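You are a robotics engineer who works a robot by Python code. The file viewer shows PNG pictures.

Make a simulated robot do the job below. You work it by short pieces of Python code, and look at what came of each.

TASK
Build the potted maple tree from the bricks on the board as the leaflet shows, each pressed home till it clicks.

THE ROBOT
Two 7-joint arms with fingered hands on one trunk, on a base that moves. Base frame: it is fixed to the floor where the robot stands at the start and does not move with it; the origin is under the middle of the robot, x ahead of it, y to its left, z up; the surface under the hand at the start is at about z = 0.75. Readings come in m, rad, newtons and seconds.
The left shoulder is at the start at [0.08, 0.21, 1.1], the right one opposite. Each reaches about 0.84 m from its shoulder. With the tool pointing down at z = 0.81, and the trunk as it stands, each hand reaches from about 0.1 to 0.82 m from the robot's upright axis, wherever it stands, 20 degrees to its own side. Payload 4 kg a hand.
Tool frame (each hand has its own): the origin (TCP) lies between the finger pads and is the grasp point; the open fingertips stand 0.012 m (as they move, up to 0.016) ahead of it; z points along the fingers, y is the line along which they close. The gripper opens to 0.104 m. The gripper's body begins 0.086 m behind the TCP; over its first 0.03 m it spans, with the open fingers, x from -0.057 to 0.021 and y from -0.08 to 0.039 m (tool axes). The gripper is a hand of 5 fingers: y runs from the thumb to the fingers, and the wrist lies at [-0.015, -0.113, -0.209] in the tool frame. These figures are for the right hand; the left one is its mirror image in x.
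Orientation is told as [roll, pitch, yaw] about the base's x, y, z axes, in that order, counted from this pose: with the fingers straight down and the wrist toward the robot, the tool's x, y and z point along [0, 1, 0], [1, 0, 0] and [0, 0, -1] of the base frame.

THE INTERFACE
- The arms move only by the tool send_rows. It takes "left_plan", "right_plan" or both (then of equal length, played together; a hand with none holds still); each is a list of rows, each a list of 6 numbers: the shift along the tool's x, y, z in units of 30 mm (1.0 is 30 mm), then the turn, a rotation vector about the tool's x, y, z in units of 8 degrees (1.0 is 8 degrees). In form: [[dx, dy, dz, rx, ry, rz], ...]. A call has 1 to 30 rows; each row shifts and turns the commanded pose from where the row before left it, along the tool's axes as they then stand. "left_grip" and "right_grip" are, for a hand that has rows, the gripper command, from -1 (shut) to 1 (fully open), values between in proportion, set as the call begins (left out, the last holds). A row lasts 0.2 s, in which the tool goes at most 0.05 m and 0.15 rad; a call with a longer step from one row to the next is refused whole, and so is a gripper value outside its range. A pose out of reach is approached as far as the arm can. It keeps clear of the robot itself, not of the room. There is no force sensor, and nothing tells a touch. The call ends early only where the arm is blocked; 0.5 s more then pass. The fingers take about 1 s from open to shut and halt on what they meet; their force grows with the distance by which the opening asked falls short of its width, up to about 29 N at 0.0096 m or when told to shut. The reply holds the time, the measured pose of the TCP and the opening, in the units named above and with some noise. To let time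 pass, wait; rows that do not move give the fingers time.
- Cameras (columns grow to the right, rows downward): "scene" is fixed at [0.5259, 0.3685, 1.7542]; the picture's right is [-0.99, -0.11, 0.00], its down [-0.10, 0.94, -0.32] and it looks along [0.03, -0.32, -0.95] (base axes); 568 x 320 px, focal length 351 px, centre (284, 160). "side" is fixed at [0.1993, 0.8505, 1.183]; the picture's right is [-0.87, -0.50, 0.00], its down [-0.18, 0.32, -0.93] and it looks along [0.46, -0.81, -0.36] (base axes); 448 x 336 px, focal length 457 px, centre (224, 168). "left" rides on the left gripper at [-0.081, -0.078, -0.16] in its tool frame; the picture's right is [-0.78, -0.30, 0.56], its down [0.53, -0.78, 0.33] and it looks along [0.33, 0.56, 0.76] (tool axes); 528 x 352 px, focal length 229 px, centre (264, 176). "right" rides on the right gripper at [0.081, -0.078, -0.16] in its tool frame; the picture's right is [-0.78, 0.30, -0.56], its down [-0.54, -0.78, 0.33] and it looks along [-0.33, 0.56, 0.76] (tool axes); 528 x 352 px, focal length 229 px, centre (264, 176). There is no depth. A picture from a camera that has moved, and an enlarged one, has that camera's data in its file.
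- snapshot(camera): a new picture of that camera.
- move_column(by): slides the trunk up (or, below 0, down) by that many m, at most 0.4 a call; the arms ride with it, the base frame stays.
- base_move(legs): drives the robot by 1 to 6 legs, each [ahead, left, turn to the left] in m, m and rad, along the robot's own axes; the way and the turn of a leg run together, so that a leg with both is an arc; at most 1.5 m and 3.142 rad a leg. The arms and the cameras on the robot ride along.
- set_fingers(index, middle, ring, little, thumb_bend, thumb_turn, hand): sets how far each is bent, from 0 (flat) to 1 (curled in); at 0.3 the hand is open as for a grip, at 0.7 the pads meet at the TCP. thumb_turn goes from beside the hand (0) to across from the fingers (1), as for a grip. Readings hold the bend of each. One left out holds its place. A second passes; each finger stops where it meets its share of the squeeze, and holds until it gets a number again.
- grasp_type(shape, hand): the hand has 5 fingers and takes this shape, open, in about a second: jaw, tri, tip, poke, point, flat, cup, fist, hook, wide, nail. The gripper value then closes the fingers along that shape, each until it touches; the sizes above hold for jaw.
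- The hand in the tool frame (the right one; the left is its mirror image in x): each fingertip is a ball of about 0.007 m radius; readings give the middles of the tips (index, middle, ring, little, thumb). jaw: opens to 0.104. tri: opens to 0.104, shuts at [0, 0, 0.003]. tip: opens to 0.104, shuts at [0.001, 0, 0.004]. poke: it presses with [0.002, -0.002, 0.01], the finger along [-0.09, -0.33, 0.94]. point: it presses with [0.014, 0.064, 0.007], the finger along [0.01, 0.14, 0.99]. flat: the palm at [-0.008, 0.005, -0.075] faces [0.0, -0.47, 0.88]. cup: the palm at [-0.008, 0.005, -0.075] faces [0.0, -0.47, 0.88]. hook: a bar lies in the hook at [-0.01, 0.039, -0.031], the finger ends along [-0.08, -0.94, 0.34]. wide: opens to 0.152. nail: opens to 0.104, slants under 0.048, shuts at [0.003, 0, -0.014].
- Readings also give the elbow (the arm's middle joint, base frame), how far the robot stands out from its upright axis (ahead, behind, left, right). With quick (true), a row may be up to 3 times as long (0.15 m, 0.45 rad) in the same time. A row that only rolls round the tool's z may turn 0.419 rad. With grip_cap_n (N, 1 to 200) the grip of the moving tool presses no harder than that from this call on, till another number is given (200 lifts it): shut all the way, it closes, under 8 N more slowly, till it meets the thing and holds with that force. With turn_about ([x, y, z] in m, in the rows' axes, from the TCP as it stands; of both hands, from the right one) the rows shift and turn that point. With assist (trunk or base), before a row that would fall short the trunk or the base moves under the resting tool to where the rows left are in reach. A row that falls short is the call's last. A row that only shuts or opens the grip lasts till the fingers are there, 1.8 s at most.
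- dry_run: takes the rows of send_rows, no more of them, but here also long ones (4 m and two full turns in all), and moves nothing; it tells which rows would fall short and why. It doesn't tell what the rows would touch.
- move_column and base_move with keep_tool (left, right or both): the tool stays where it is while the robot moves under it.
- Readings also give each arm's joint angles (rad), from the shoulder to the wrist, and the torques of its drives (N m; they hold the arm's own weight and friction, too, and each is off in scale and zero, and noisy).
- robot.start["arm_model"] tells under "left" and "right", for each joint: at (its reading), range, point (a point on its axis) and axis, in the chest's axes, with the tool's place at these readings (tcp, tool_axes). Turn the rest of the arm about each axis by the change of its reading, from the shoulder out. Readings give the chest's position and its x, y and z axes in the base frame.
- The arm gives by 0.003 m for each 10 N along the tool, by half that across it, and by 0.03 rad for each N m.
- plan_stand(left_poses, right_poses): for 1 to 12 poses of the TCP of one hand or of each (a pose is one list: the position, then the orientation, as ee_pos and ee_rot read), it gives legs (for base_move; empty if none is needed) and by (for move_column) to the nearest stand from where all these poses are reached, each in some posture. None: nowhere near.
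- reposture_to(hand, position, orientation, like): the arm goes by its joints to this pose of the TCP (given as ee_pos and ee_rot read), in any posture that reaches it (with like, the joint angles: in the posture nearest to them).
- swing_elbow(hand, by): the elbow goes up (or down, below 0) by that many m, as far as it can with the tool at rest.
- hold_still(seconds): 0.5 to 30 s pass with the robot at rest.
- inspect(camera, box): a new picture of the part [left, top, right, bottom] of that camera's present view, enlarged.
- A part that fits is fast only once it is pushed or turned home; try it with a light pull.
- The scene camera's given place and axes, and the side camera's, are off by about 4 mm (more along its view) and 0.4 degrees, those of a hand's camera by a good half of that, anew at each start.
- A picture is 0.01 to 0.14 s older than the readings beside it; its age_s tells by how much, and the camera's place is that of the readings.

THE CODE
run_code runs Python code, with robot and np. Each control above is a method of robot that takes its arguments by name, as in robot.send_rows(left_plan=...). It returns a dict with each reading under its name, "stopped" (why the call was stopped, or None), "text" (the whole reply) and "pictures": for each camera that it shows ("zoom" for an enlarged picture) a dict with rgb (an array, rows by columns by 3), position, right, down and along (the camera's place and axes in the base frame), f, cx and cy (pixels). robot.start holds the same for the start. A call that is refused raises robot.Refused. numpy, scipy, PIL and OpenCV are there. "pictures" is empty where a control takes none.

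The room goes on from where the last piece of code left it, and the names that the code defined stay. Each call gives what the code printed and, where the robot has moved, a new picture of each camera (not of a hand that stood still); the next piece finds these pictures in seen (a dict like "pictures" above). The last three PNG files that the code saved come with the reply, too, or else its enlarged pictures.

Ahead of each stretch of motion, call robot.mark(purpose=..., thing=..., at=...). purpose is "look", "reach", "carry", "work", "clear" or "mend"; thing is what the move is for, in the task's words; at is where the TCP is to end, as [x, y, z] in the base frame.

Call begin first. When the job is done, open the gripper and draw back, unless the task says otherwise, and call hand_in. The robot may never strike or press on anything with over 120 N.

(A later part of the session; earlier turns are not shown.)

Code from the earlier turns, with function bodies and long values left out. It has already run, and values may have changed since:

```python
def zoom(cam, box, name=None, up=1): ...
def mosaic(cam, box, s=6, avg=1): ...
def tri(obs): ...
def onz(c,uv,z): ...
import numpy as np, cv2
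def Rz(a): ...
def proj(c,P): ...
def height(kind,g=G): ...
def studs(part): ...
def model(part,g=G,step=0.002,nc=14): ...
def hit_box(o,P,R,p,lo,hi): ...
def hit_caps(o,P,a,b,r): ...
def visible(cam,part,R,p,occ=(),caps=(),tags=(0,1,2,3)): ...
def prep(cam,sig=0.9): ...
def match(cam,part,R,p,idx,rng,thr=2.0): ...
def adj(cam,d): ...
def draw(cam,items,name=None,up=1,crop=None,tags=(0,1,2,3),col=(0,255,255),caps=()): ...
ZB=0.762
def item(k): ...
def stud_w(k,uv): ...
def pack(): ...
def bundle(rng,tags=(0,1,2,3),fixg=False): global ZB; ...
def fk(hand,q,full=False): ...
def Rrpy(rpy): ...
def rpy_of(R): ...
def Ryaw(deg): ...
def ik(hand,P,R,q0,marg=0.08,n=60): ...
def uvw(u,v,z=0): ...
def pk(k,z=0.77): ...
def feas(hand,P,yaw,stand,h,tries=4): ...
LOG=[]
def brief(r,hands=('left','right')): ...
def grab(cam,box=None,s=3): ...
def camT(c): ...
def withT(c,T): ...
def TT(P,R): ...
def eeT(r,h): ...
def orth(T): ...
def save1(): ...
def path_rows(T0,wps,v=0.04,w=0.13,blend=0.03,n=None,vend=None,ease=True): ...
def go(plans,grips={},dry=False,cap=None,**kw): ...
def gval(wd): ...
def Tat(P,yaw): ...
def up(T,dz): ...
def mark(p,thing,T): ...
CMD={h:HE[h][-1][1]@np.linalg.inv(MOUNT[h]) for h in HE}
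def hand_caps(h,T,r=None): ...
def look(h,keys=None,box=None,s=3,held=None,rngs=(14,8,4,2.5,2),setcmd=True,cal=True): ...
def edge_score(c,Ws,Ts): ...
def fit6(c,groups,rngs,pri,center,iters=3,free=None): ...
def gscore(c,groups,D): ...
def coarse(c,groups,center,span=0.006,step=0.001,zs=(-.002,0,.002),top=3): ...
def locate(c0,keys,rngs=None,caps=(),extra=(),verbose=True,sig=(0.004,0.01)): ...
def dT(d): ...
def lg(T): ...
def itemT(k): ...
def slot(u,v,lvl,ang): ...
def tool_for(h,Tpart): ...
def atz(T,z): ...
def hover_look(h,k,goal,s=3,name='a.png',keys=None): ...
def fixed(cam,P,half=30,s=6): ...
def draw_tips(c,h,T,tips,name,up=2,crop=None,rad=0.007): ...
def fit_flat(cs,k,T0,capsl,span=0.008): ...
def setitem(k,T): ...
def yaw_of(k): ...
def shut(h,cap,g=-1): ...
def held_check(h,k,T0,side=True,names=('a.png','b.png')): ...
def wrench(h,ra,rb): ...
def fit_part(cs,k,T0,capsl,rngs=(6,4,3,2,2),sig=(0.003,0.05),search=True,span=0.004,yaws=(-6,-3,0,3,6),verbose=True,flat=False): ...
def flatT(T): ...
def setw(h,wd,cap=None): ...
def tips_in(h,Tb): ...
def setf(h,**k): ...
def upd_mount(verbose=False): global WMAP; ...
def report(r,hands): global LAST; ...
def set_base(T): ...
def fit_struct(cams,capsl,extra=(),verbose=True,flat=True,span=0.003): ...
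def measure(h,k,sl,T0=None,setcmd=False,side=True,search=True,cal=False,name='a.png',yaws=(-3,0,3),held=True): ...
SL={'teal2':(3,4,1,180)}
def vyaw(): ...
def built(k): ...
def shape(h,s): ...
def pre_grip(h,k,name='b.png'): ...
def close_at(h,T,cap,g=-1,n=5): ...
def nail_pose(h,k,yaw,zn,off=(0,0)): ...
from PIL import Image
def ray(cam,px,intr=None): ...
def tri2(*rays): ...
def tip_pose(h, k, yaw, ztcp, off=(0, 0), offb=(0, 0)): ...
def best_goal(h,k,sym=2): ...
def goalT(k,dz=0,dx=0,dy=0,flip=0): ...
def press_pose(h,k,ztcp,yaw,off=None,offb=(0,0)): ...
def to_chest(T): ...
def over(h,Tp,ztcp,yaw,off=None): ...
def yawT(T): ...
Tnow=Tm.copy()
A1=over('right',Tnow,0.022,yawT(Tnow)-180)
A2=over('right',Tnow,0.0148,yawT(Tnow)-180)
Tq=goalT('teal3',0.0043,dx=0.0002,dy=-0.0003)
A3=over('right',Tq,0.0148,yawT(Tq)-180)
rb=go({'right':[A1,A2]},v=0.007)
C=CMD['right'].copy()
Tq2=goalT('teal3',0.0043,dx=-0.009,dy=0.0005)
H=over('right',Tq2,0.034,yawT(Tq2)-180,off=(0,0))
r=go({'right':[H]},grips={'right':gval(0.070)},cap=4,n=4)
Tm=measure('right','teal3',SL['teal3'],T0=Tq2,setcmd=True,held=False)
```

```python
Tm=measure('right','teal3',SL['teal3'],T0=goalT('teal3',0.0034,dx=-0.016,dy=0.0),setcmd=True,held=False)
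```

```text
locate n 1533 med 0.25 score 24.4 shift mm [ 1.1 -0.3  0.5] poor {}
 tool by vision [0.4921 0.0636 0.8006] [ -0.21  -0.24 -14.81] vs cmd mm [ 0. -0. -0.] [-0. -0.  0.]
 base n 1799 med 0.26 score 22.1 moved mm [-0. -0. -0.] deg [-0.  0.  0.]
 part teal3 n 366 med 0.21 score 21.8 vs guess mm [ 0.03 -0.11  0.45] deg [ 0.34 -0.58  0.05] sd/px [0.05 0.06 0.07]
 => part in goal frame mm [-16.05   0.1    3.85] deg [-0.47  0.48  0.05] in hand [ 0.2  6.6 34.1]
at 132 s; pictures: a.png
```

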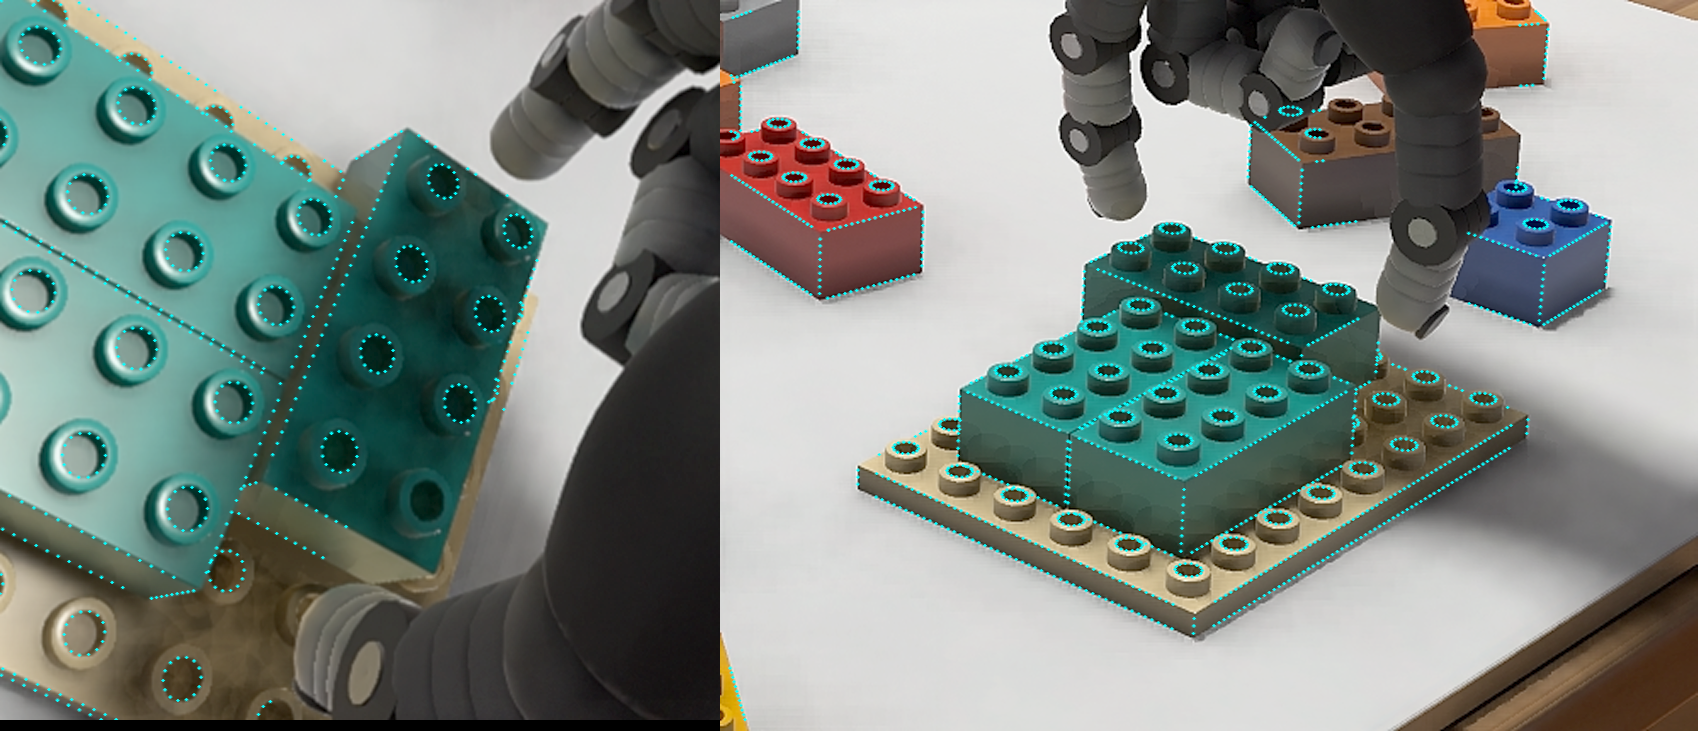

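```python
def long_grip(h,Tp,yaw,w0=0.069,z0=0.0098,z1=0.006,w1=0.062,w2=0.056,offy=0.0003):
    A=over(h,Tp,z0,yaw,off=(0,offy))
    r=go({h:[up(A,0.016),A]},v=0.009)
    r=go({h:[up(A,z1-z0)]},grips={h:gval(w1)},cap=6,n=2)
    print(r[h+'_fingertips'][0],r[h+'_fingertips'][4])
    r=setw(h,w2,6)
    return r
Tnow=Tm.copy()
mark('mend','teal brick',up(Tnow,0.006))
r=long_grip('right',Tnow,yawT(Tnow)-180)
Tm=measure('right','teal3',SL['teal3'],T0=up(Tnow,0.002),setcmd=False,held=True)
tips_in('right',Tm)
```

```text
right t 133.5 stopped None pos [0.4984 0.0613 0.7761] err mm [-0.5 -0.6 -0.2] rot err [ 0.2 -0.1 -0.1] w 0.0708 chest z 1.1989 elbow [0.1772, -0.127, 0.9004]
right t 134.4 stopped None pos [0.4995 0.0631 0.7734] err mm [0.6 1.2 0.9] rot err [ 0.2 -0.  -0.1] w 0.0654 chest z 1.1989 elbow [0.178, -0.1265, 0.8999]
[0.0002, 0.037, -0.0001] [-0.0002, -0.0366, -0.0022]
right t 135.1 stopped None pos [0.499  0.0637 0.7749] err mm [0.1 1.8 2.4] rot err [ 0.3 -0.1 -0.1] w 0.0654 chest z 1.1995 elbow [0.178, -0.1265, 0.8999]
[[0.0002, 0.0353, 0.0005], [-0.0083, -0.0042, -0.0554], [0.0011, -0.034, -0.0033]] [0.49, 0.98, 1.0, 1.0, 0.46, 1.0] [0.68, 4.7, 1.78, 3.03, -0.5, 0.19, -0.09]
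locate n 1363 med 0.24 score 24.2 shift mm [0.4 1.2 0.1] poor {}
 tool by vision [0.4984 0.0629 0.776 ] [  0.29   0.02 -14.7 ] vs cmd mm [-0.55  1.01  3.49] [ 0.29 -0.05 -0.13]
 base n 1786 med 0.29 score 22.4 moved mm [ 0.38 -0.15  0.  ] deg [-0.    0.    0.21]
 part teal3 n 248 med 0.27 score 19.0 vs guess mm [ 0.57 -0.16 -2.61] deg [-1.3   0.2   0.18] sd/px [0.07 0.08 0.09]
 => part in goal frame mm [-16.12   0.11   3.24] deg [0.84 0.62 0.02] in hand [-0.9  1.1 10.1]
 tips in part frame mm [[-34.3, -0.7, 9.2], [4.6, 8.7, 65.4], [34.9, -1.9, 13.8]]
at 135 s; pictures: scene, right, side, a.png
```

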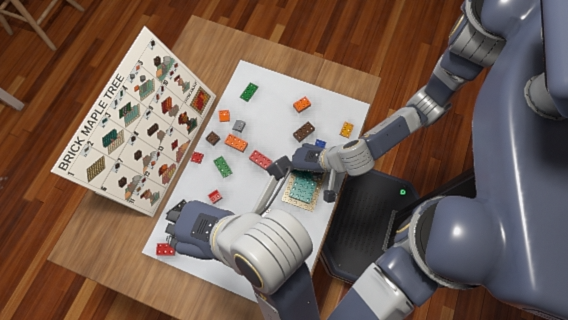

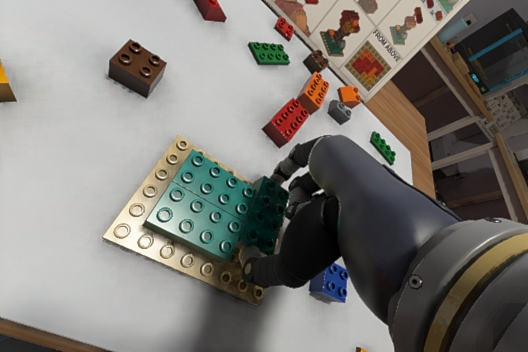

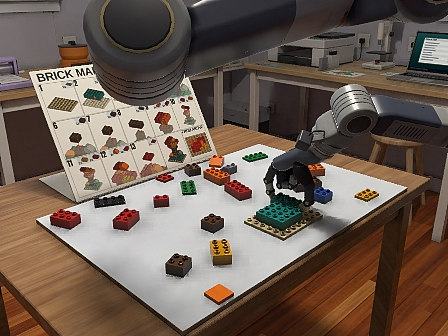

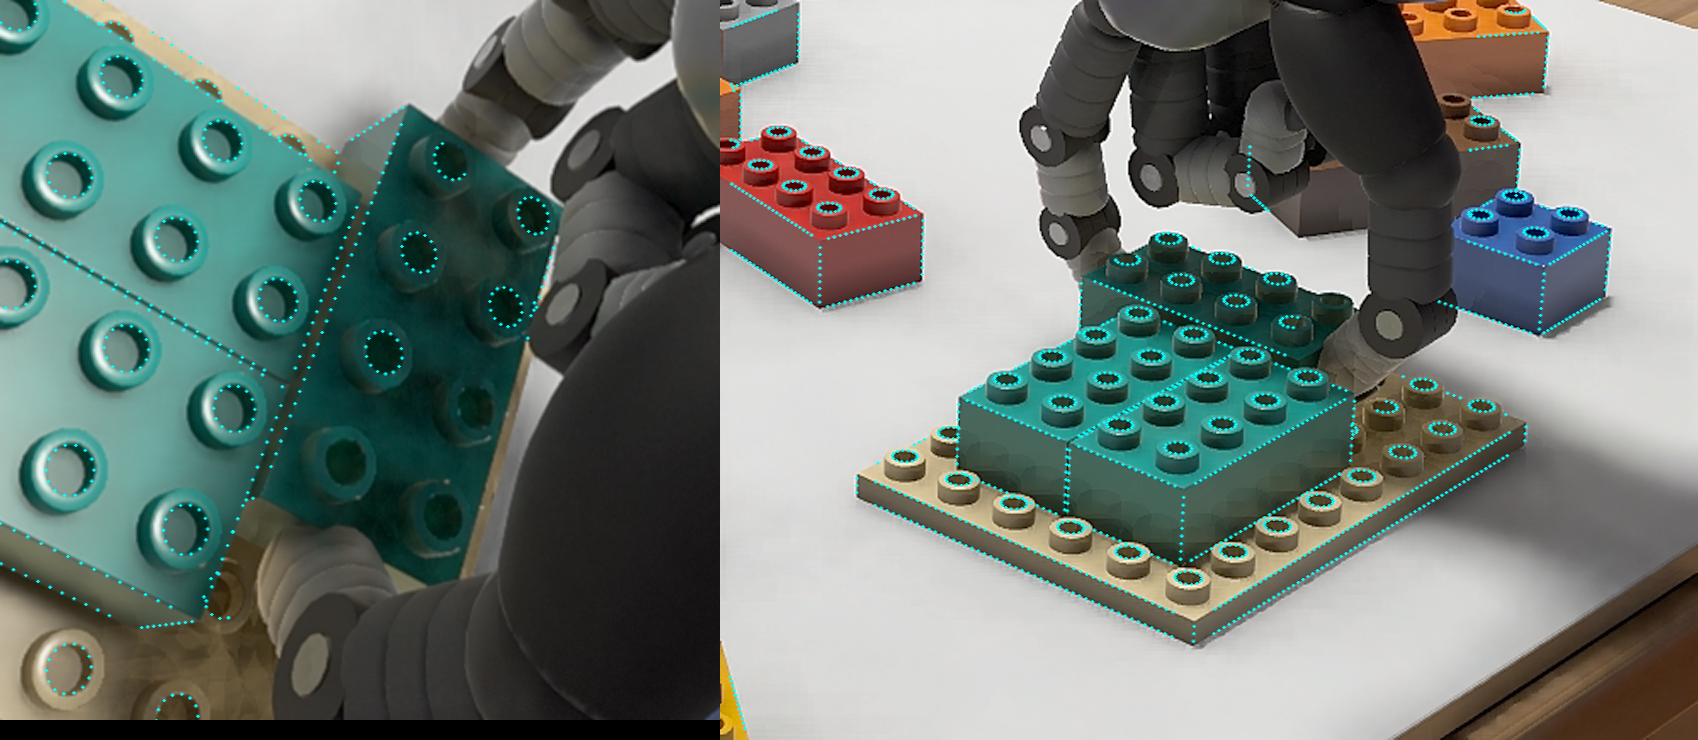

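```python
C=CMD['right'].copy()
r=go({'right':[up(C,0.008)]},v=0.003)
print(r['right_gripper_width'],r['right_fingertips'])
Tm=measure('right','teal3',SL['teal3'],T0=up(Tm,0.003),setcmd=False,held=True)
tips_in('right',Tm)
```

```text
right t 136.6 stopped None pos [0.4997 0.0622 0.7828] err mm [0.8 0.3 2.3] rot err [ 0.1 -0.2 -0.2] w 0.0656 chest z 1.2 elbow [0.1792, -0.1254, 0.8997]
0.0656 [[-0.0003, 0.0357, 0.0003], [-0.0086, -0.002, -0.059], [-0.025, -0.0054, -0.0663], [-0.038, -0.0056, -0.0697], [-0.0004, -0.032, -0.0028]]
locate n 1431 med 0.26 score 24.3 shift mm [ 0.8  0.2 -0.6] poor {}
 tool by vision [0.4992 0.0613 0.7833] [  0.22   0.03 -14.84] vs cmd mm [ 0.25 -0.59  2.75] [ 0.22 -0.02 -0.26]
 base n 1797 med 0.3 score 22.3 moved mm [ 0.26 -0.15 -0.  ] deg [-0.    0.    0.15]
 part teal3 n 274 med 0.26 score 20.2 vs guess mm [ 0.32 -0.12 -3.6 ] deg [-0.28 -2.87  0.12] sd/px [0.06 0.07 0.08]
 => part in goal frame mm [-16.09   0.11   2.64] deg [ 0.4   3.47 -0.03] in hand [ 0.4  0.3 18. ]
 tips in part frame mm [[-36.5, 1.2, 15.5], [-2.4, 9.8, 76.9], [30.9, 0.7, 22.7]]
at 137 s; pictures: scene, right, side, a.png
```

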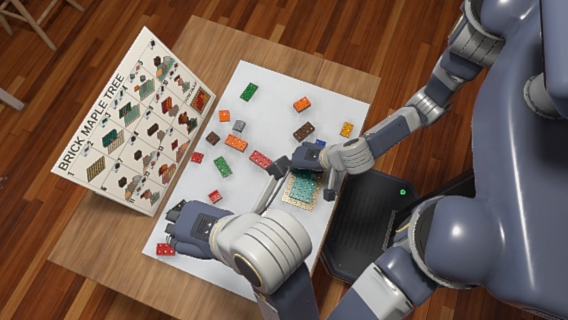

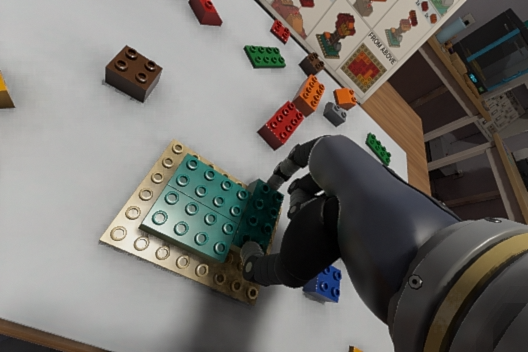

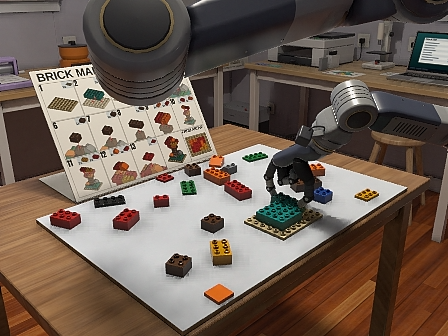

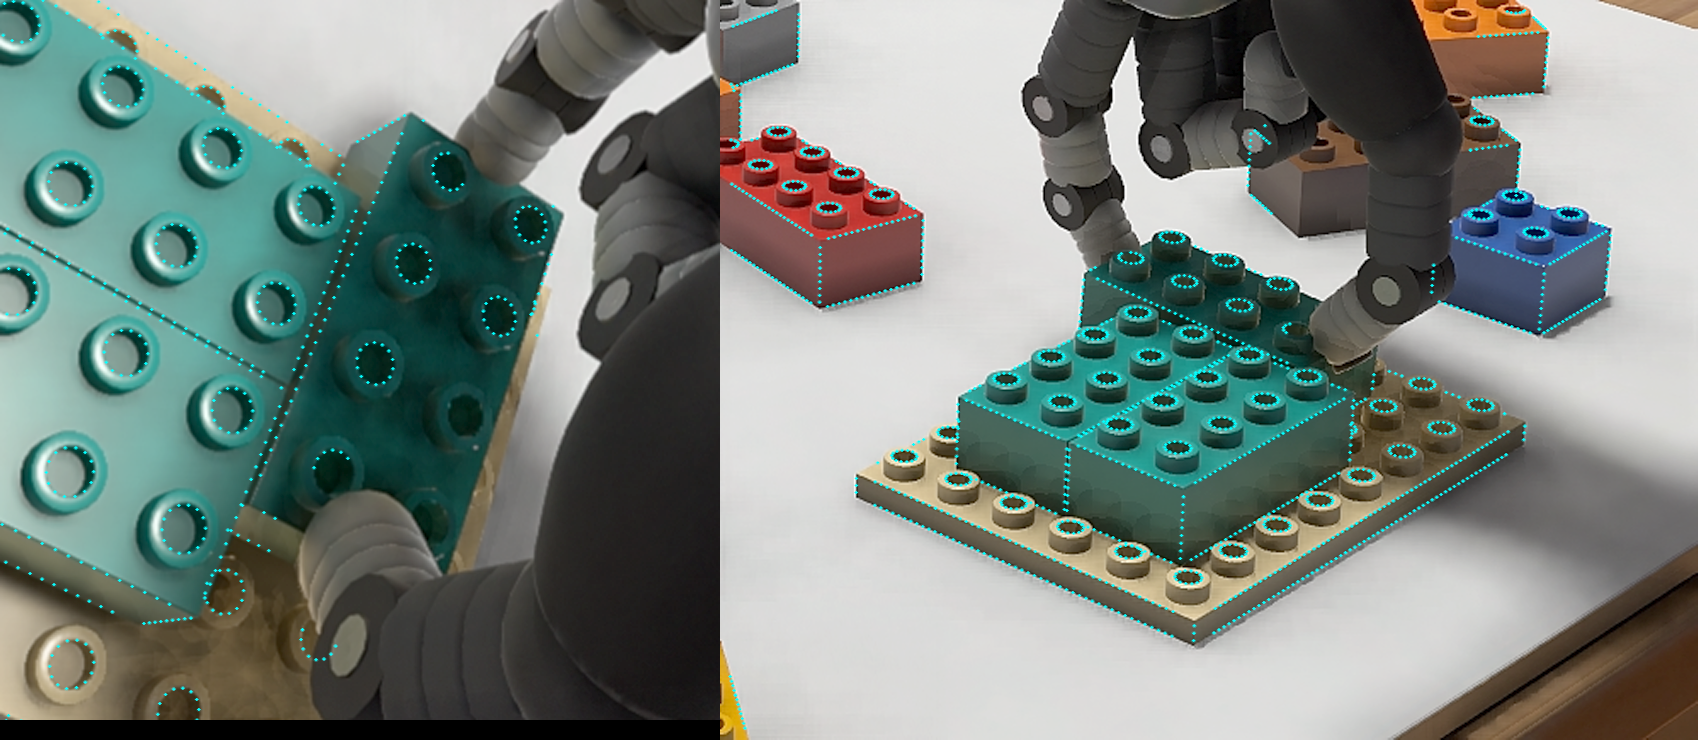

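```python
r=setw('right',0.072,4)
Tm=measure('right','teal3',SL['teal3'],T0=Tm,setcmd=True,held=False)
tips_in('right',Tm)
```

```text
right t 137.5 stopped None pos [0.4997 0.0636 0.7809] err mm [0.8 1.7 0.4] rot err [ 0.  -0.1 -0.2] w 0.0714 chest z 1.2 elbow [0.179, -0.1246, 0.8964]
[[-0.0003, 0.0427, 0.004], [-0.0089, -0.0037, -0.0476], [-0.0004, -0.0438, 0.0037]] [0.42, 0.93, 0.95, 0.96, 0.41, 1.0] [-0.87, 6.14, 0.35, 5.06, -0.64, 0.36, 0.0]
locate n 1382 med 0.23 score 24.3 shift mm [2.2 1.  0.1] poor {}
 tool by vision [0.4986 0.0613 0.7807] [  0.13   0.03 -14.82] vs cmd mm [-0.3  -0.57  0.15] [ 0.14 -0.   -0.25]
 base n 1753 med 0.3 score 22.3 moved mm [-0.02  0.01 -0.  ] deg [-0.    0.   -0.03]
 part teal3 n 321 med 0.23 score 19.6 vs guess mm [-0.01  0.07 -0.16] deg [ 0.04 -1.    0.06] sd/px [0.05 0.07 0.08]
 => part in goal frame mm [-16.1    0.04   2.48] deg [0.11 4.42 0.05] in hand [ 0.6  0.8 15.5]
 tips in part frame mm [[-42.7, 1.4, 8.2], [-0.4, 9.7, 63.2], [43.5, 0.6, 15.2]]
at 138 s; pictures: scene, right, side, a.png
```

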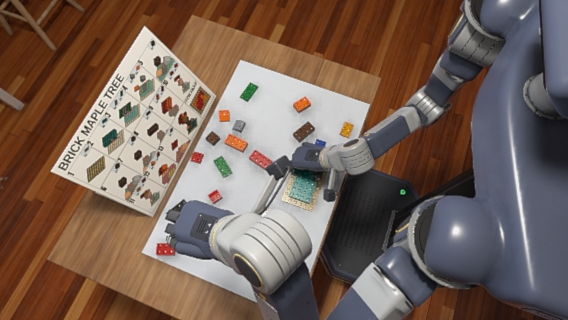

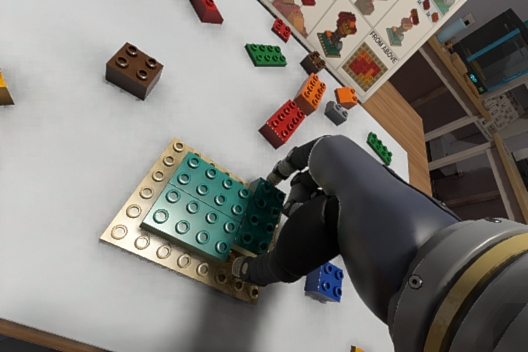

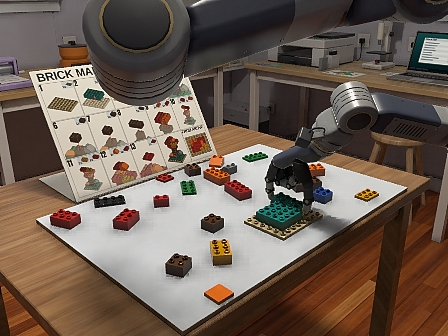

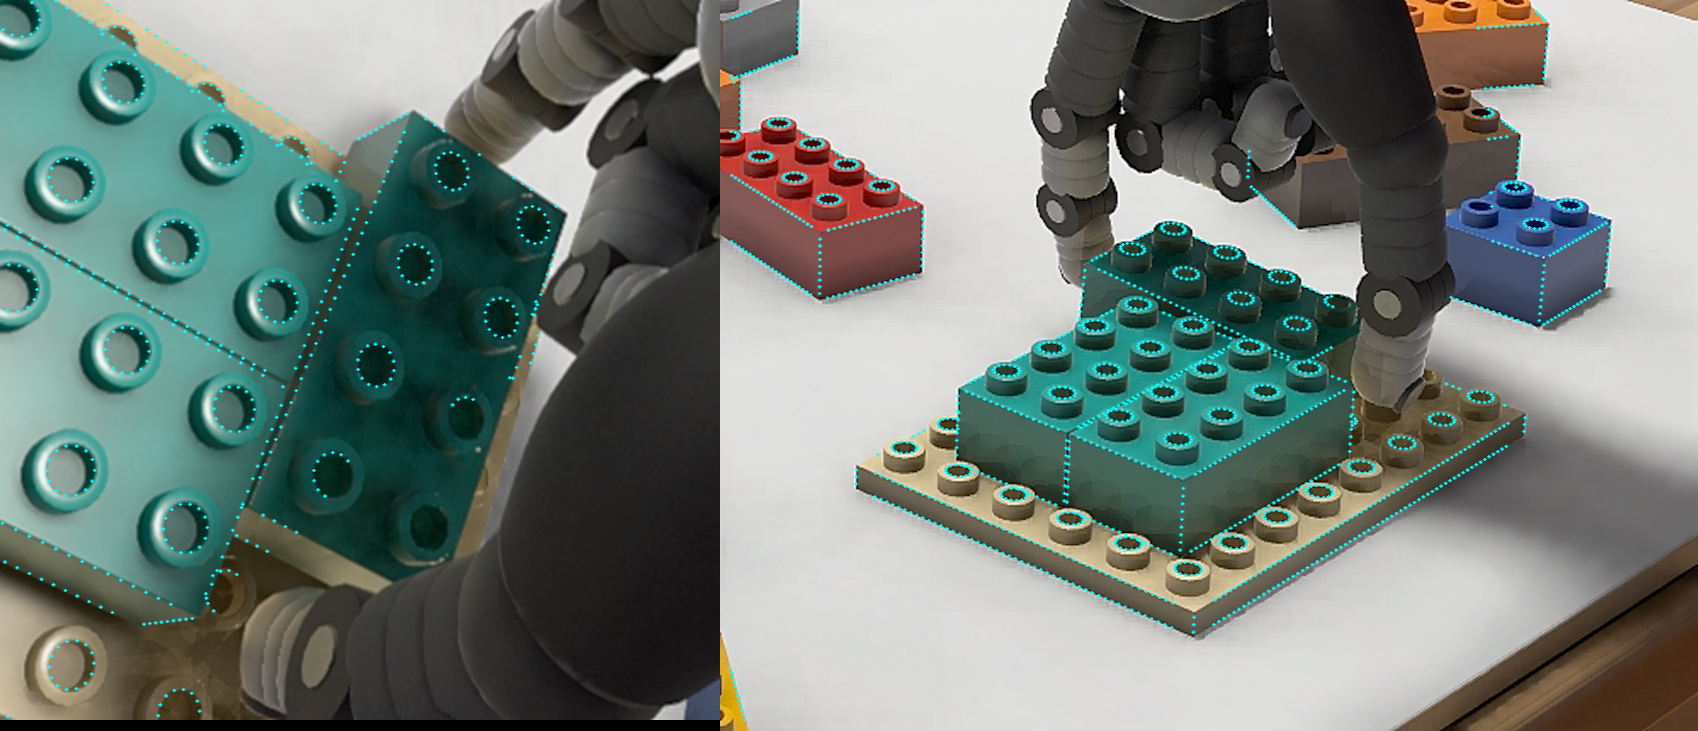

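```python
Tnow=Tm.copy()
seatz=goalT('teal3')[2,3]
A=over('right',Tnow,0,vyaw(),off=(0,-0.0005)); A[2,3]=seatz+0.0098
C=CMD['right'].copy()
A0=A.copy(); A0[2,3]=C[2,3]
mark('mend','teal brick',A)
r=go({'right':[A0]},grips={'right':gval(0.0635)},cap=4,n=2)
print(r['right_gripper_width'],r['right_fingertips'][0],r['right_fingertips'][4])
r=go({'right':[A]},v=0.004)
print(r['right_gripper_width'],r['right_fingertips'][0],r['right_fingertips'][4])
r=setw('right',0.0595,4)
Tm=measure('right','teal3',SL['teal3'],T0=Tnow,setcmd=False,held=True)
tips_in('right',Tm)
```

```text
right t 138.4 stopped None pos [0.5007 0.063  0.781 ] err mm [1.7 1.1 0.3] rot err [ 0.1 -0.  -0. ] w 0.0692 chest z 1.2 elbow [0.1796, -0.1235, 0.8984]
0.0692 [0.0008, 0.0379, 0.0012] [0.0, -0.0384, 0.0024]
right t 139.8 stopped None pos [0.4996 0.0639 0.7734] err mm [0.6 2.  0.9] rot err [ 0.1 -0.  -0. ] w 0.0635 chest z 1.2 elbow [0.1767, -0.1281, 0.8975]
0.0635 [-0.0001, 0.0363, -0.0018] [-0.0004, -0.039, -0.0031]
right t 140.5 stopped None pos [0.4995 0.064  0.7739] err mm [0.5 2.1 1.4] rot err [ 0.1 -0.1 -0. ] w 0.0624 chest z 1.2 elbow [0.1767, -0.1281, 0.8975]
[[-0.0001, 0.0373, -0.0033], [-0.0089, -0.0036, -0.0494], [-0.0009, -0.0381, -0.0035]] [0.5, 0.94, 0.96, 0.97, 0.39, 1.0] [-0.28, 5.54, 0.69, 4.57, -0.35, 0.15, -0.02]
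locate n 1340 med 0.25 score 24.3 shift mm [ 1.1  0.1 -0.9] poor {}
 tool by vision [0.4991 0.0622 0.7741] [  0.14  -0.04 -14.3 ] vs cmd mm [0.11 0.36 1.64] [ 0.12 -0.07 -0.01]
 base n 1766 med 0.29 score 22.3 moved mm [ 0.    0.02 -0.  ] deg [-0.    0.    0.04]
 part teal3 n 277 med 0.3 score 18.7 vs guess mm [ 0.01 -0.14  0.04] deg [-0.4   0.02  0.09] sd/px [0.06 0.08 0.08]
 => part in goal frame mm [-16.12   0.21   2.52] deg [0.5  4.51 0.12] in hand [-0.5  0.5  8.9]
 tips in part frame mm [[-37.6, -0.2, 9.3], [-0.4, 9.0, 58.4], [37.5, 0.4, 15.4]]
at 141 s; pictures: scene, right, side, a.png
```

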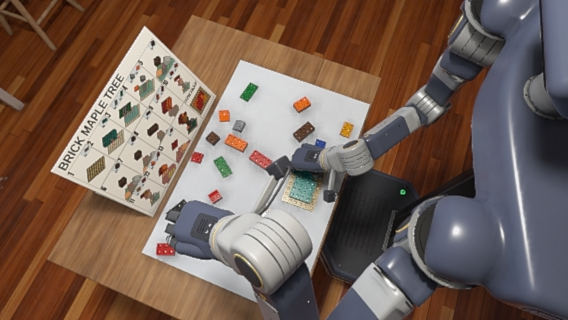

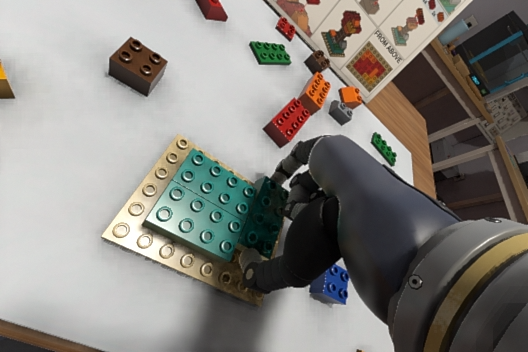

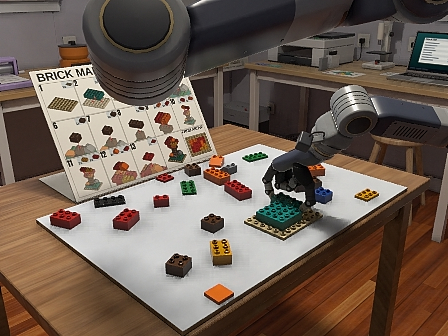

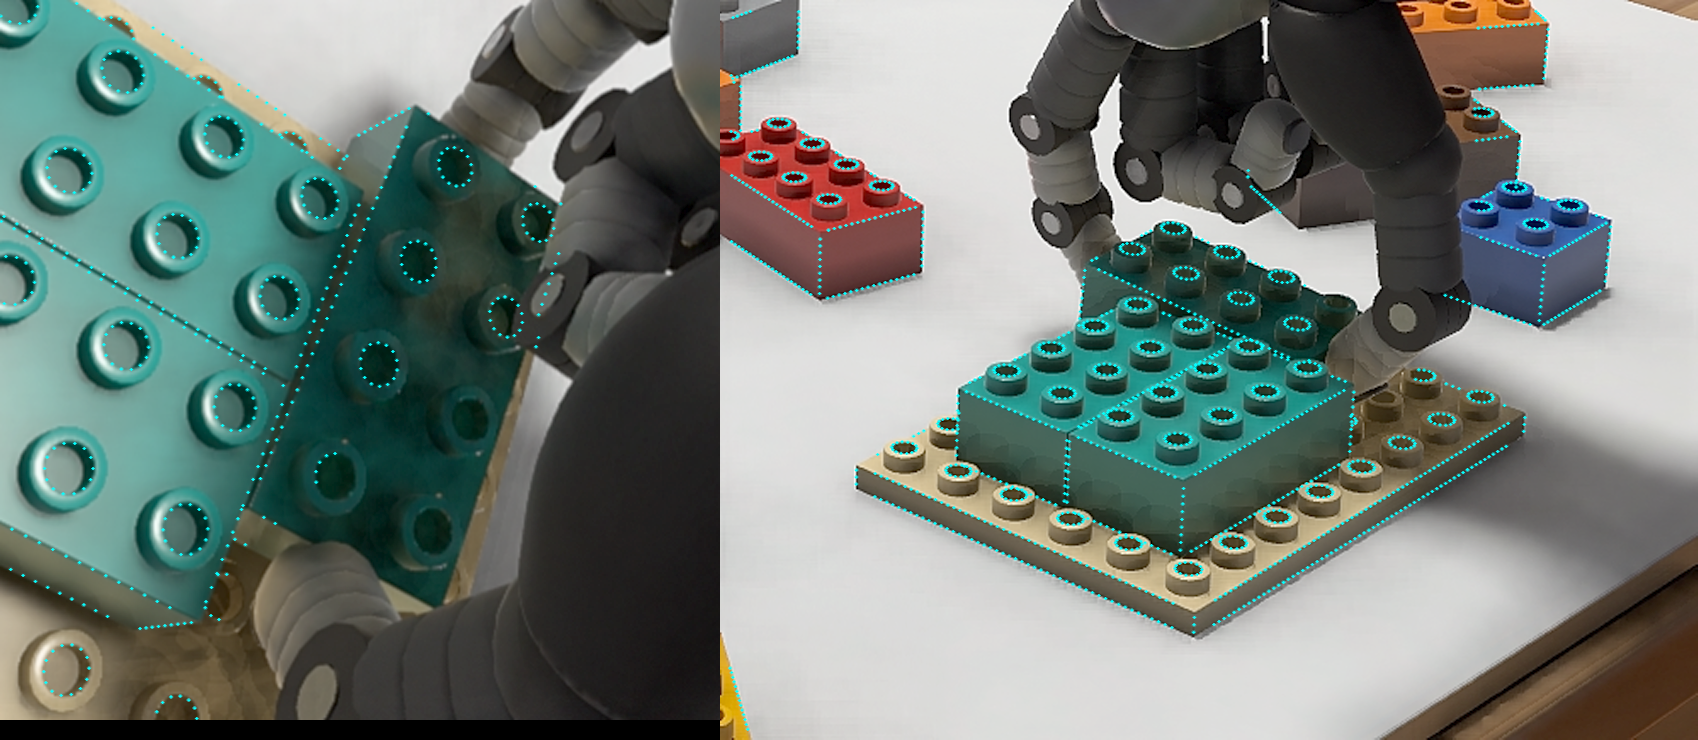

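```python
C=CMD['right'].copy()
Tprev=Tm.copy()
r=go({'right':[up(C,0.0045)]},v=0.003)
print(r['right_gripper_width'],r['right_fingertips'][0],r['right_fingertips'][4])
Tm=measure('right','teal3',SL['teal3'],T0=up(Tprev,0.002),setcmd=False,held=True)
tips_in('right',Tm)
```

```text
right t 141.6 stopped None pos [0.5    0.0629 0.7812] err mm [1.  1.  4.2] rot err [ 0.2 -0.  -0. ] w 0.0608 chest z 1.2001 elbow [0.1786, -0.1218, 0.8972]
0.0608 [0.0, 0.0346, -0.0031] [-0.0001, -0.0345, -0.0054]
locate n 1405 med 0.24 score 24.2 shift mm [ 1.7  1.2 -0.7] poor {}
 tool by vision [0.4999 0.0624 0.7808] [  0.27   0.05 -14.28] vs cmd mm [0.84 0.54 3.79] [ 0.27 -0.02  0.  ]
 base n 1794 med 0.28 score 22.2 moved mm [ 0.02 -0.02 -0.  ] deg [-0.    0.    0.01]
 part teal3 n 269 med 0.24 score 19.1 vs guess mm [ 0.05  0.07 -2.04] deg [ 0.24 -0.06 -0.02] sd/px [0.06 0.08 0.09]
 => part in goal frame mm [-16.13   0.12   2.48] deg [0.26 4.5  0.09] in hand [-0.9 -0.1 15.6]
 tips in part frame mm [[-36.1, -0.6, 15.9], [-2.9, 9.0, 70.4], [32.6, -0.6, 23.7]]
at 142 s; pictures: scene, right, side, a.png
```

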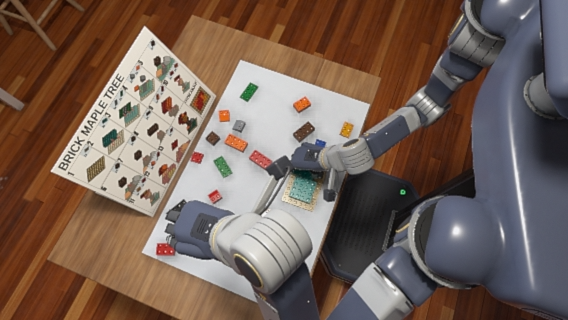

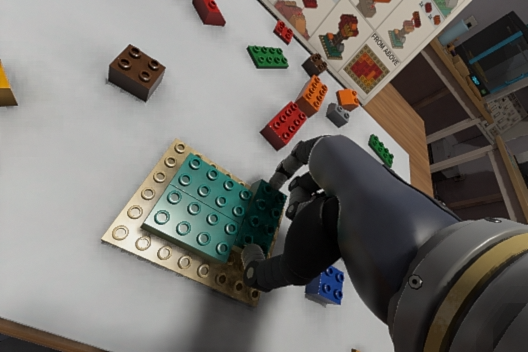

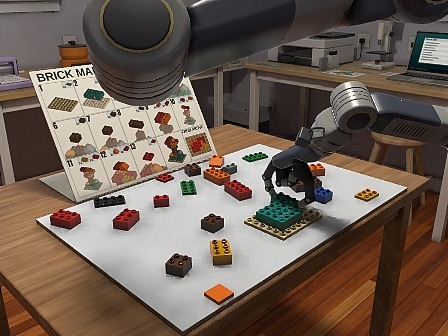

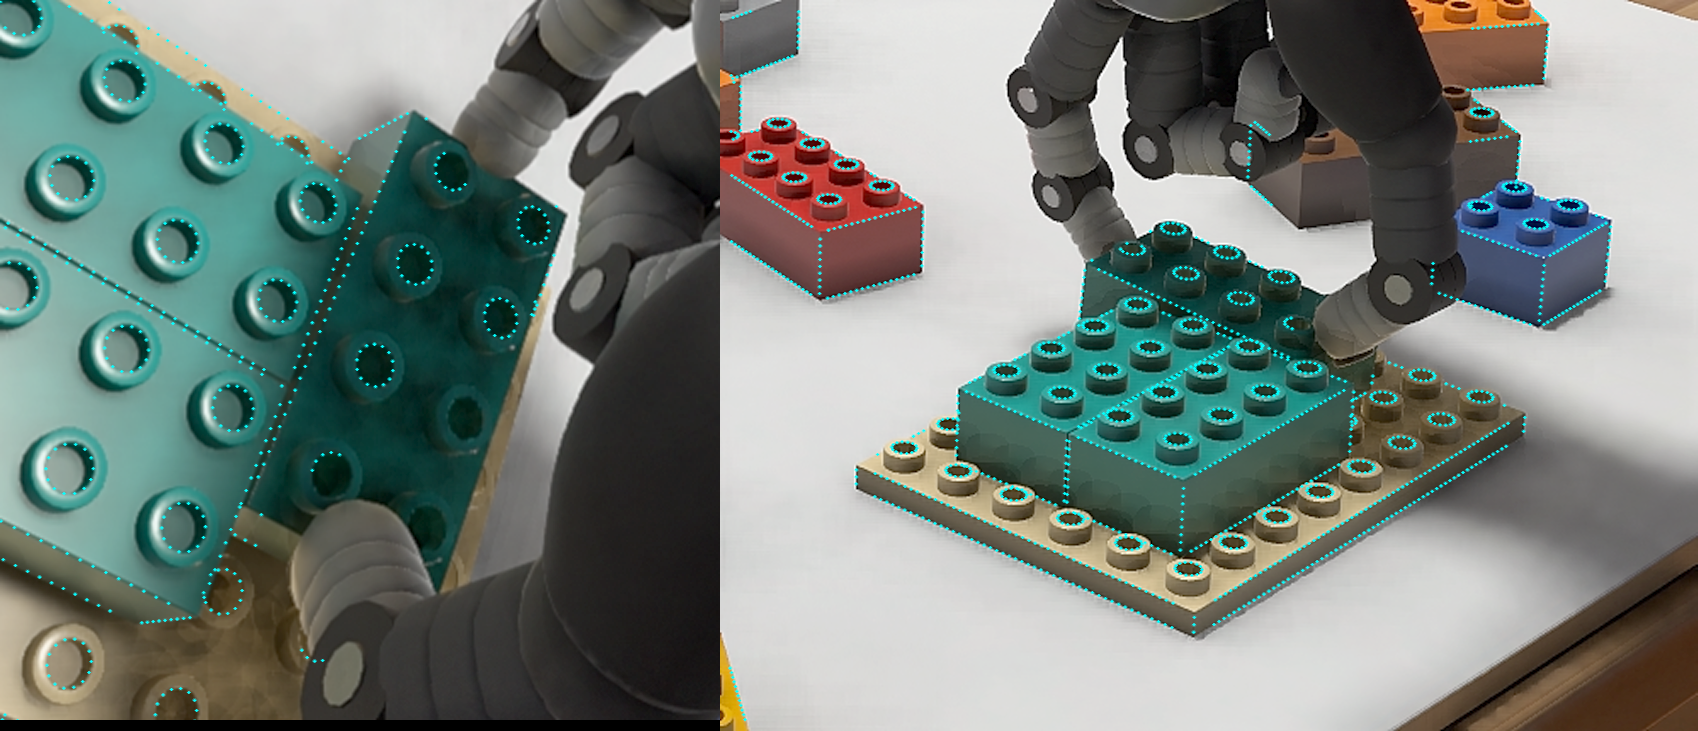

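```python
Tbad=Tm.copy()
C=CMD['right'].copy()
H=up(C,0.055)
mark('mend','teal brick',H)
r=go({'right':[up(C,0.008),H]},grips={'right':gval(0.072)},v=0.018)
r=shape('right','hook')
print(r['right_fingertips'],r['right_bend'],r['right_gripper_width'])
cr=look('right')
c=fixed('side',CMD['right'][:3,3]+[0,0,0.02],half=55,s=4)
Image.fromarray(c['rgb']).resize((c['rgb'].shape[1]*2,c['rgb'].shape[0]*2),Image.LANCZOS).save('b.png')
```

```text
right t 143.0 stopped None pos [0.498  0.0621 0.8327] err mm [-1.   0.2  0.7] rot err [ 0.1  0.  -0. ] w 0.0716 chest z 1.1995 elbow [0.1848, -0.1, 0.8975]
right t 144.6 stopped None pos [0.4982 0.0626 0.8328] err mm [-0.8  0.7  0.8] rot err [ 0.1 -0.   0.1] w 0.0399 chest z 1.1995 elbow [0.1854, -0.0991, 0.9007]
[[0.0079, 0.0349, -0.0148], [-0.0105, 0.0389, -0.0093], [-0.0272, 0.0331, -0.0151], [-0.0467, 0.0244, -0.0285], [0.0488, 0.0488, -0.0421]] [0.56, 0.5, 0.56, 0.63, 0.73, 0.14] 0.0399
locate n 2704 med 0.29 score 21.9 shift mm [0.3 0.2 0.3] poor {}
 tool by vision [0.4983 0.0618 0.8332] [  0.14  -0.01 -14.3 ] vs cmd mm [-0.68 -0.11  1.27] [ 0.13 -0.04 -0.02]
at 145 s; pictures: scene, right, side, b.png
```

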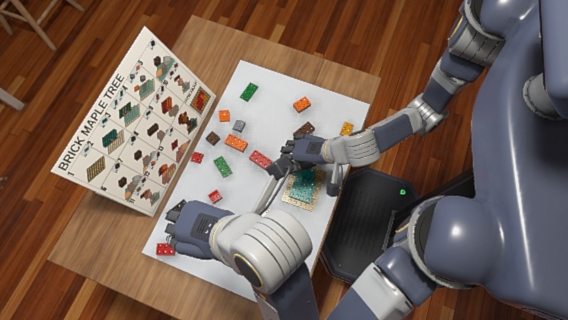

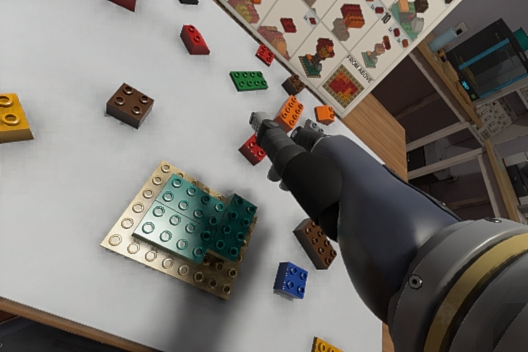

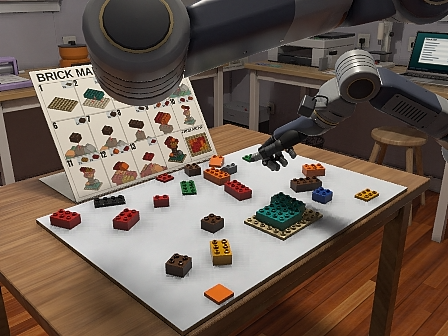

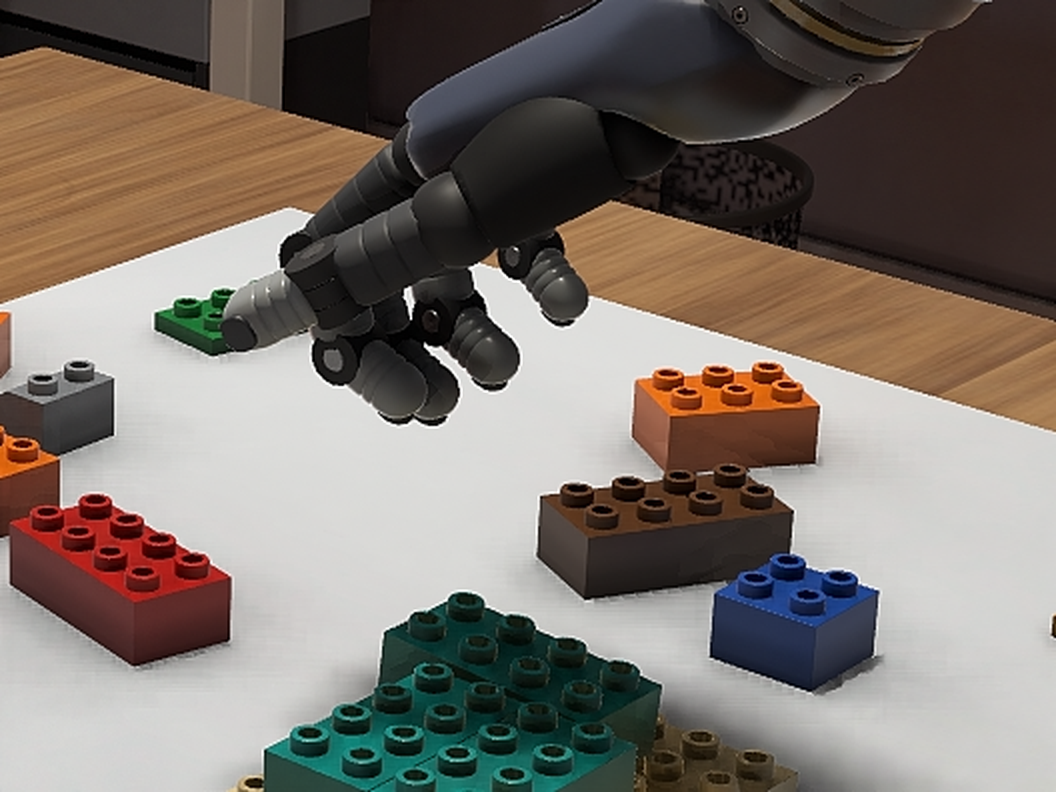

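```python
from scipy.spatial.transform import Rotation as Ro
def uvP(u,v,z):   # map point from stud coordinates, z above the board
    T=slot(u,v,0,0); return np.array([T[0,3],T[1,3],ZB+z])
Uh=uvP(1,0,0)-uvP(0,0,0); Uh/=np.linalg.norm(Uh); Vh=uvP(0,1,0)-uvP(0,0,0); Vh/=np.linalg.norm(Vh)
def uv_of(P):
    d=np.asarray(P)-uvP(0,0,0); return np.array([d@Uh/0.016,d@Vh/0.016,d[2]*1e3])
tipsH=np.array(LOG[-1]['right_fingertips'])
Rv=Tat([0,0,0],vyaw())[:3,:3]
Rh=Ro.from_rotvec([0,0,np.radians(14)]).as_matrix()@Ro.from_rotvec(Vh*np.radians(19.2)).as_matrix()@Rv
print('tips rel ring (u,v,z mm)'); 
for t in tipsH: 
    d=Rh@(t-tipsH[2]); print(np.round([d@Uh*1e3,d@Vh*1e3,d[2]*1e3],1))
mid=(tipsH[1]+tipsH[2])/2
def hookT(d,z,u=6-0.003/0.016):
    T=np.eye(4); T[:3,:3]=Rh; T[:3,3]=uvP(u,6+d/0.016,z)-Rh@mid; return T
K1=hookT(0.012,0.06); K2=hookT(0.0105,0.0095)
print(np.round(K2[:3,3],4))
go({'right':[K1,K2,hookT(0.003,0.009),hookT(-0.005,0.03)]},dry=True)
# left hold-down
RL=Tat([0,0,0],-85)[:3,:3]
RL=RL@Ro.from_rotvec([np.radians(30),0,0]).as_matrix()
print('left wrist offset',RL@np.array([0.015,-0.113,-0.209]))
RL=Tat([0,0,0],-85)[:3,:3]@Ro.from_rotvec([np.radians(-30),0,0]).as_matrix()
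print('left wrist offset',RL@np.array([0.015,-0.113,-0.209]))
```

```text
tips rel ring (u,v,z mm)
[-32.7  -6.3  11.3]
[-18.6   1.4   0. ]
[0. 0. 0.]
[24.2 -2.9  6.2]
[-64.8   0.   50.5]
[0.5055 0.0762 0.7604]
7 rows; every row is in reach
right fingertips at the last pose, as now bent (base frame): [[0.523, 0.085, 0.8], [0.527, 0.07, 0.788], [0.521, 0.051, 0.788], [0.512, 0.028, 0.795], [0.537, 0.115, 0.839]]
left wrist offset [ 0.0155 -0.0053  0.2375]
left wrist offset [-0.0027  0.2029  0.1245]
at 145 s; pictures: scene, side
```

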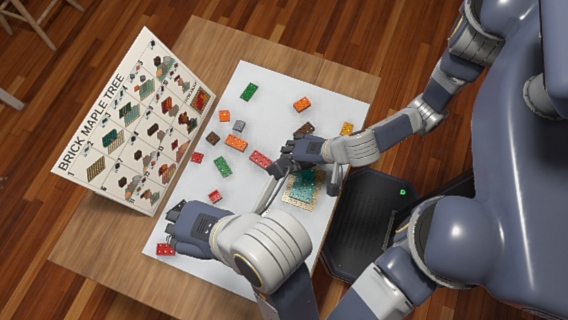

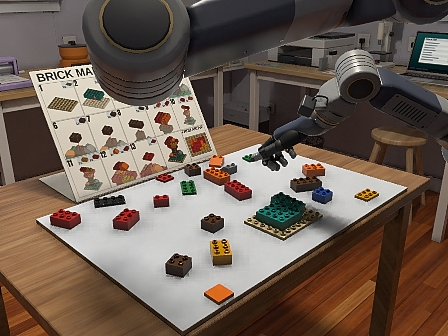

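```python
def leftT(z,u=2,v=2,R=None):
    R=RL if R is None else R
    T=np.eye(4); T[:3,:3]=R; T[:3,3]=uvP(u,v,z)-R@np.array([0,-0.008,0.003]); return T
LH=leftT(0.055)
Lm=leftT(0.13); Lm[:3,3]+=[0.06,0.08,0]
go({'left':[Lm,LH,leftT(0.021)]},dry=True)
go({'left':[Lm,LH],'right':[K1]},dry=True)
```

```text
16 rows; every row is in reach
left fingertips at the last pose, as now bent (base frame): [[0.481, 0.076, 0.815], [0.498, 0.076, 0.814], [0.515, 0.079, 0.818], [0.528, 0.092, 0.833], [0.477, 0.178, 0.757]]
15 rows; every row is in reach
left fingertips at the last pose, as now bent (base frame): [[0.481, 0.076, 0.849], [0.498, 0.076, 0.849], [0.514, 0.079, 0.853], [0.528, 0.092, 0.867], [0.477, 0.178, 0.792]]
right fingertips at the last pose, as now bent (base frame): [[0.54, 0.081, 0.83], [0.544, 0.066, 0.818], [0.538, 0.047, 0.818], [0.529, 0.024, 0.825], [0.554, 0.111, 0.869]]
at 145 s; pictures: scene, side
```

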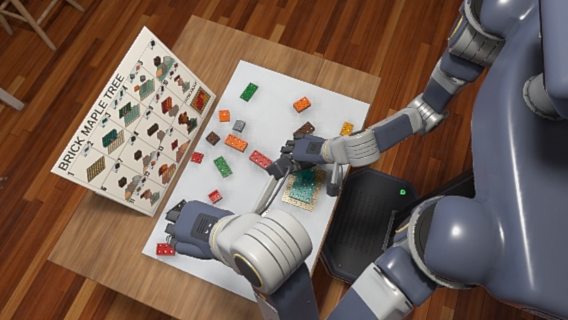

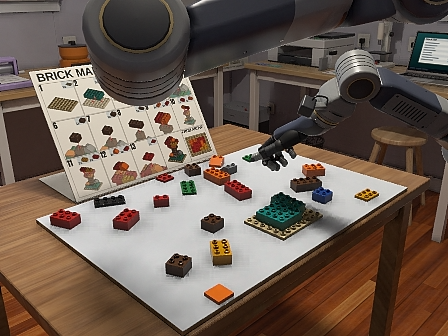

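```python
K1=hookT(0.013,0.042)
mark('mend','teal brick',K1)
r=go({'left':[Lm,LH],'right':[hookT(0.013,0.06),K1]},grips={'left':gval(0.004)})
print(r['left_gripper_width'],r['left_fingertips'],r['left_joint angles'])
cl=look('left'); cr=look('right')
c=fixed('side',uvP(4,4,0.04),half=60,s=4)
for h in ['left','right']:
    print(h,[np.round(uv_of((CMD[h]@np.r_[t,1])[:3]),2).tolist() for t in r[h+'_fingertips']])
Image.fromarray(c['rgb']).resize((c['rgb'].shape[1]*2,c['rgb'].shape[0]*2),Image.LANCZOS).save('b.png')
c2=fixed('scene',uvP(4,4,0.04),half=45,s=6)
Image.fromarray(c2['rgb']).resize((c2['rgb'].shape[1]*2,c2['rgb'].shape[0]*2),Image.LANCZOS).save('a.png')
```

```text
left t 148.8 stopped None pos [0.4855 0.1281 0.8188] err mm [0.9 1.8 0.9] rot err [ 0.3 -0.1  0.1] w 0.0037 chest z 1.1985 elbow [0.2127, 0.1968, 0.9205]
right t 148.8 stopped None pos [0.5089 0.0767 0.7906] err mm [ 1.   1.1 -2.3] rot err [-0.1  0.1  0.2] w 0.0399 chest z 1.1985 elbow [0.1521, -0.169, 0.9045]
0.0037 [[-0.0061, 0.0076, 0.0039], [0.0105, 0.0088, 0.0035], [0.0267, 0.0103, 0.0004], [0.0435, 0.0115, -0.012], [-0.0003, -0.0093, 0.0039]] [1.197, -0.347, -0.515, 1.895, 0.977, -1.922, -1.71]
locate n 1555 med 0.42 score 19.8 shift mm [ 1.8  1.6 -0.6] poor {}
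 tool by vision [0.4848 0.1252 0.8187] [  0.15 -29.83 -85.04] vs cmd mm [ 0.15 -1.12  0.85] [ 0.19 -0.12  0.04]
locate n 1892 med 0.31 score 15.5 shift mm [-0.1 -2.2 -1.3] poor {'brownB': 1.2, 'yellow23': 1.34}
 tool by vision [0.5083 0.0759 0.7909] [19.03 -0.07 -0.08] vs cmd mm [ 0.42  0.3  -2.  ] [-0.17 -0.07  0.16]
left [[3.01, 1.95, 62.83], [2.72, 2.95, 63.81], [2.37, 3.9, 67.28], [1.73, 4.78, 78.68], [2.03, 2.0, 54.44]]
right [[4.38, 6.31, 53.4], [5.23, 6.77, 40.95], [6.44, 6.76, 39.74], [7.95, 6.47, 47.68], [2.26, 6.72, 91.06]]
at 149 s; pictures: scene, right, left, side, b.png, a.png
```

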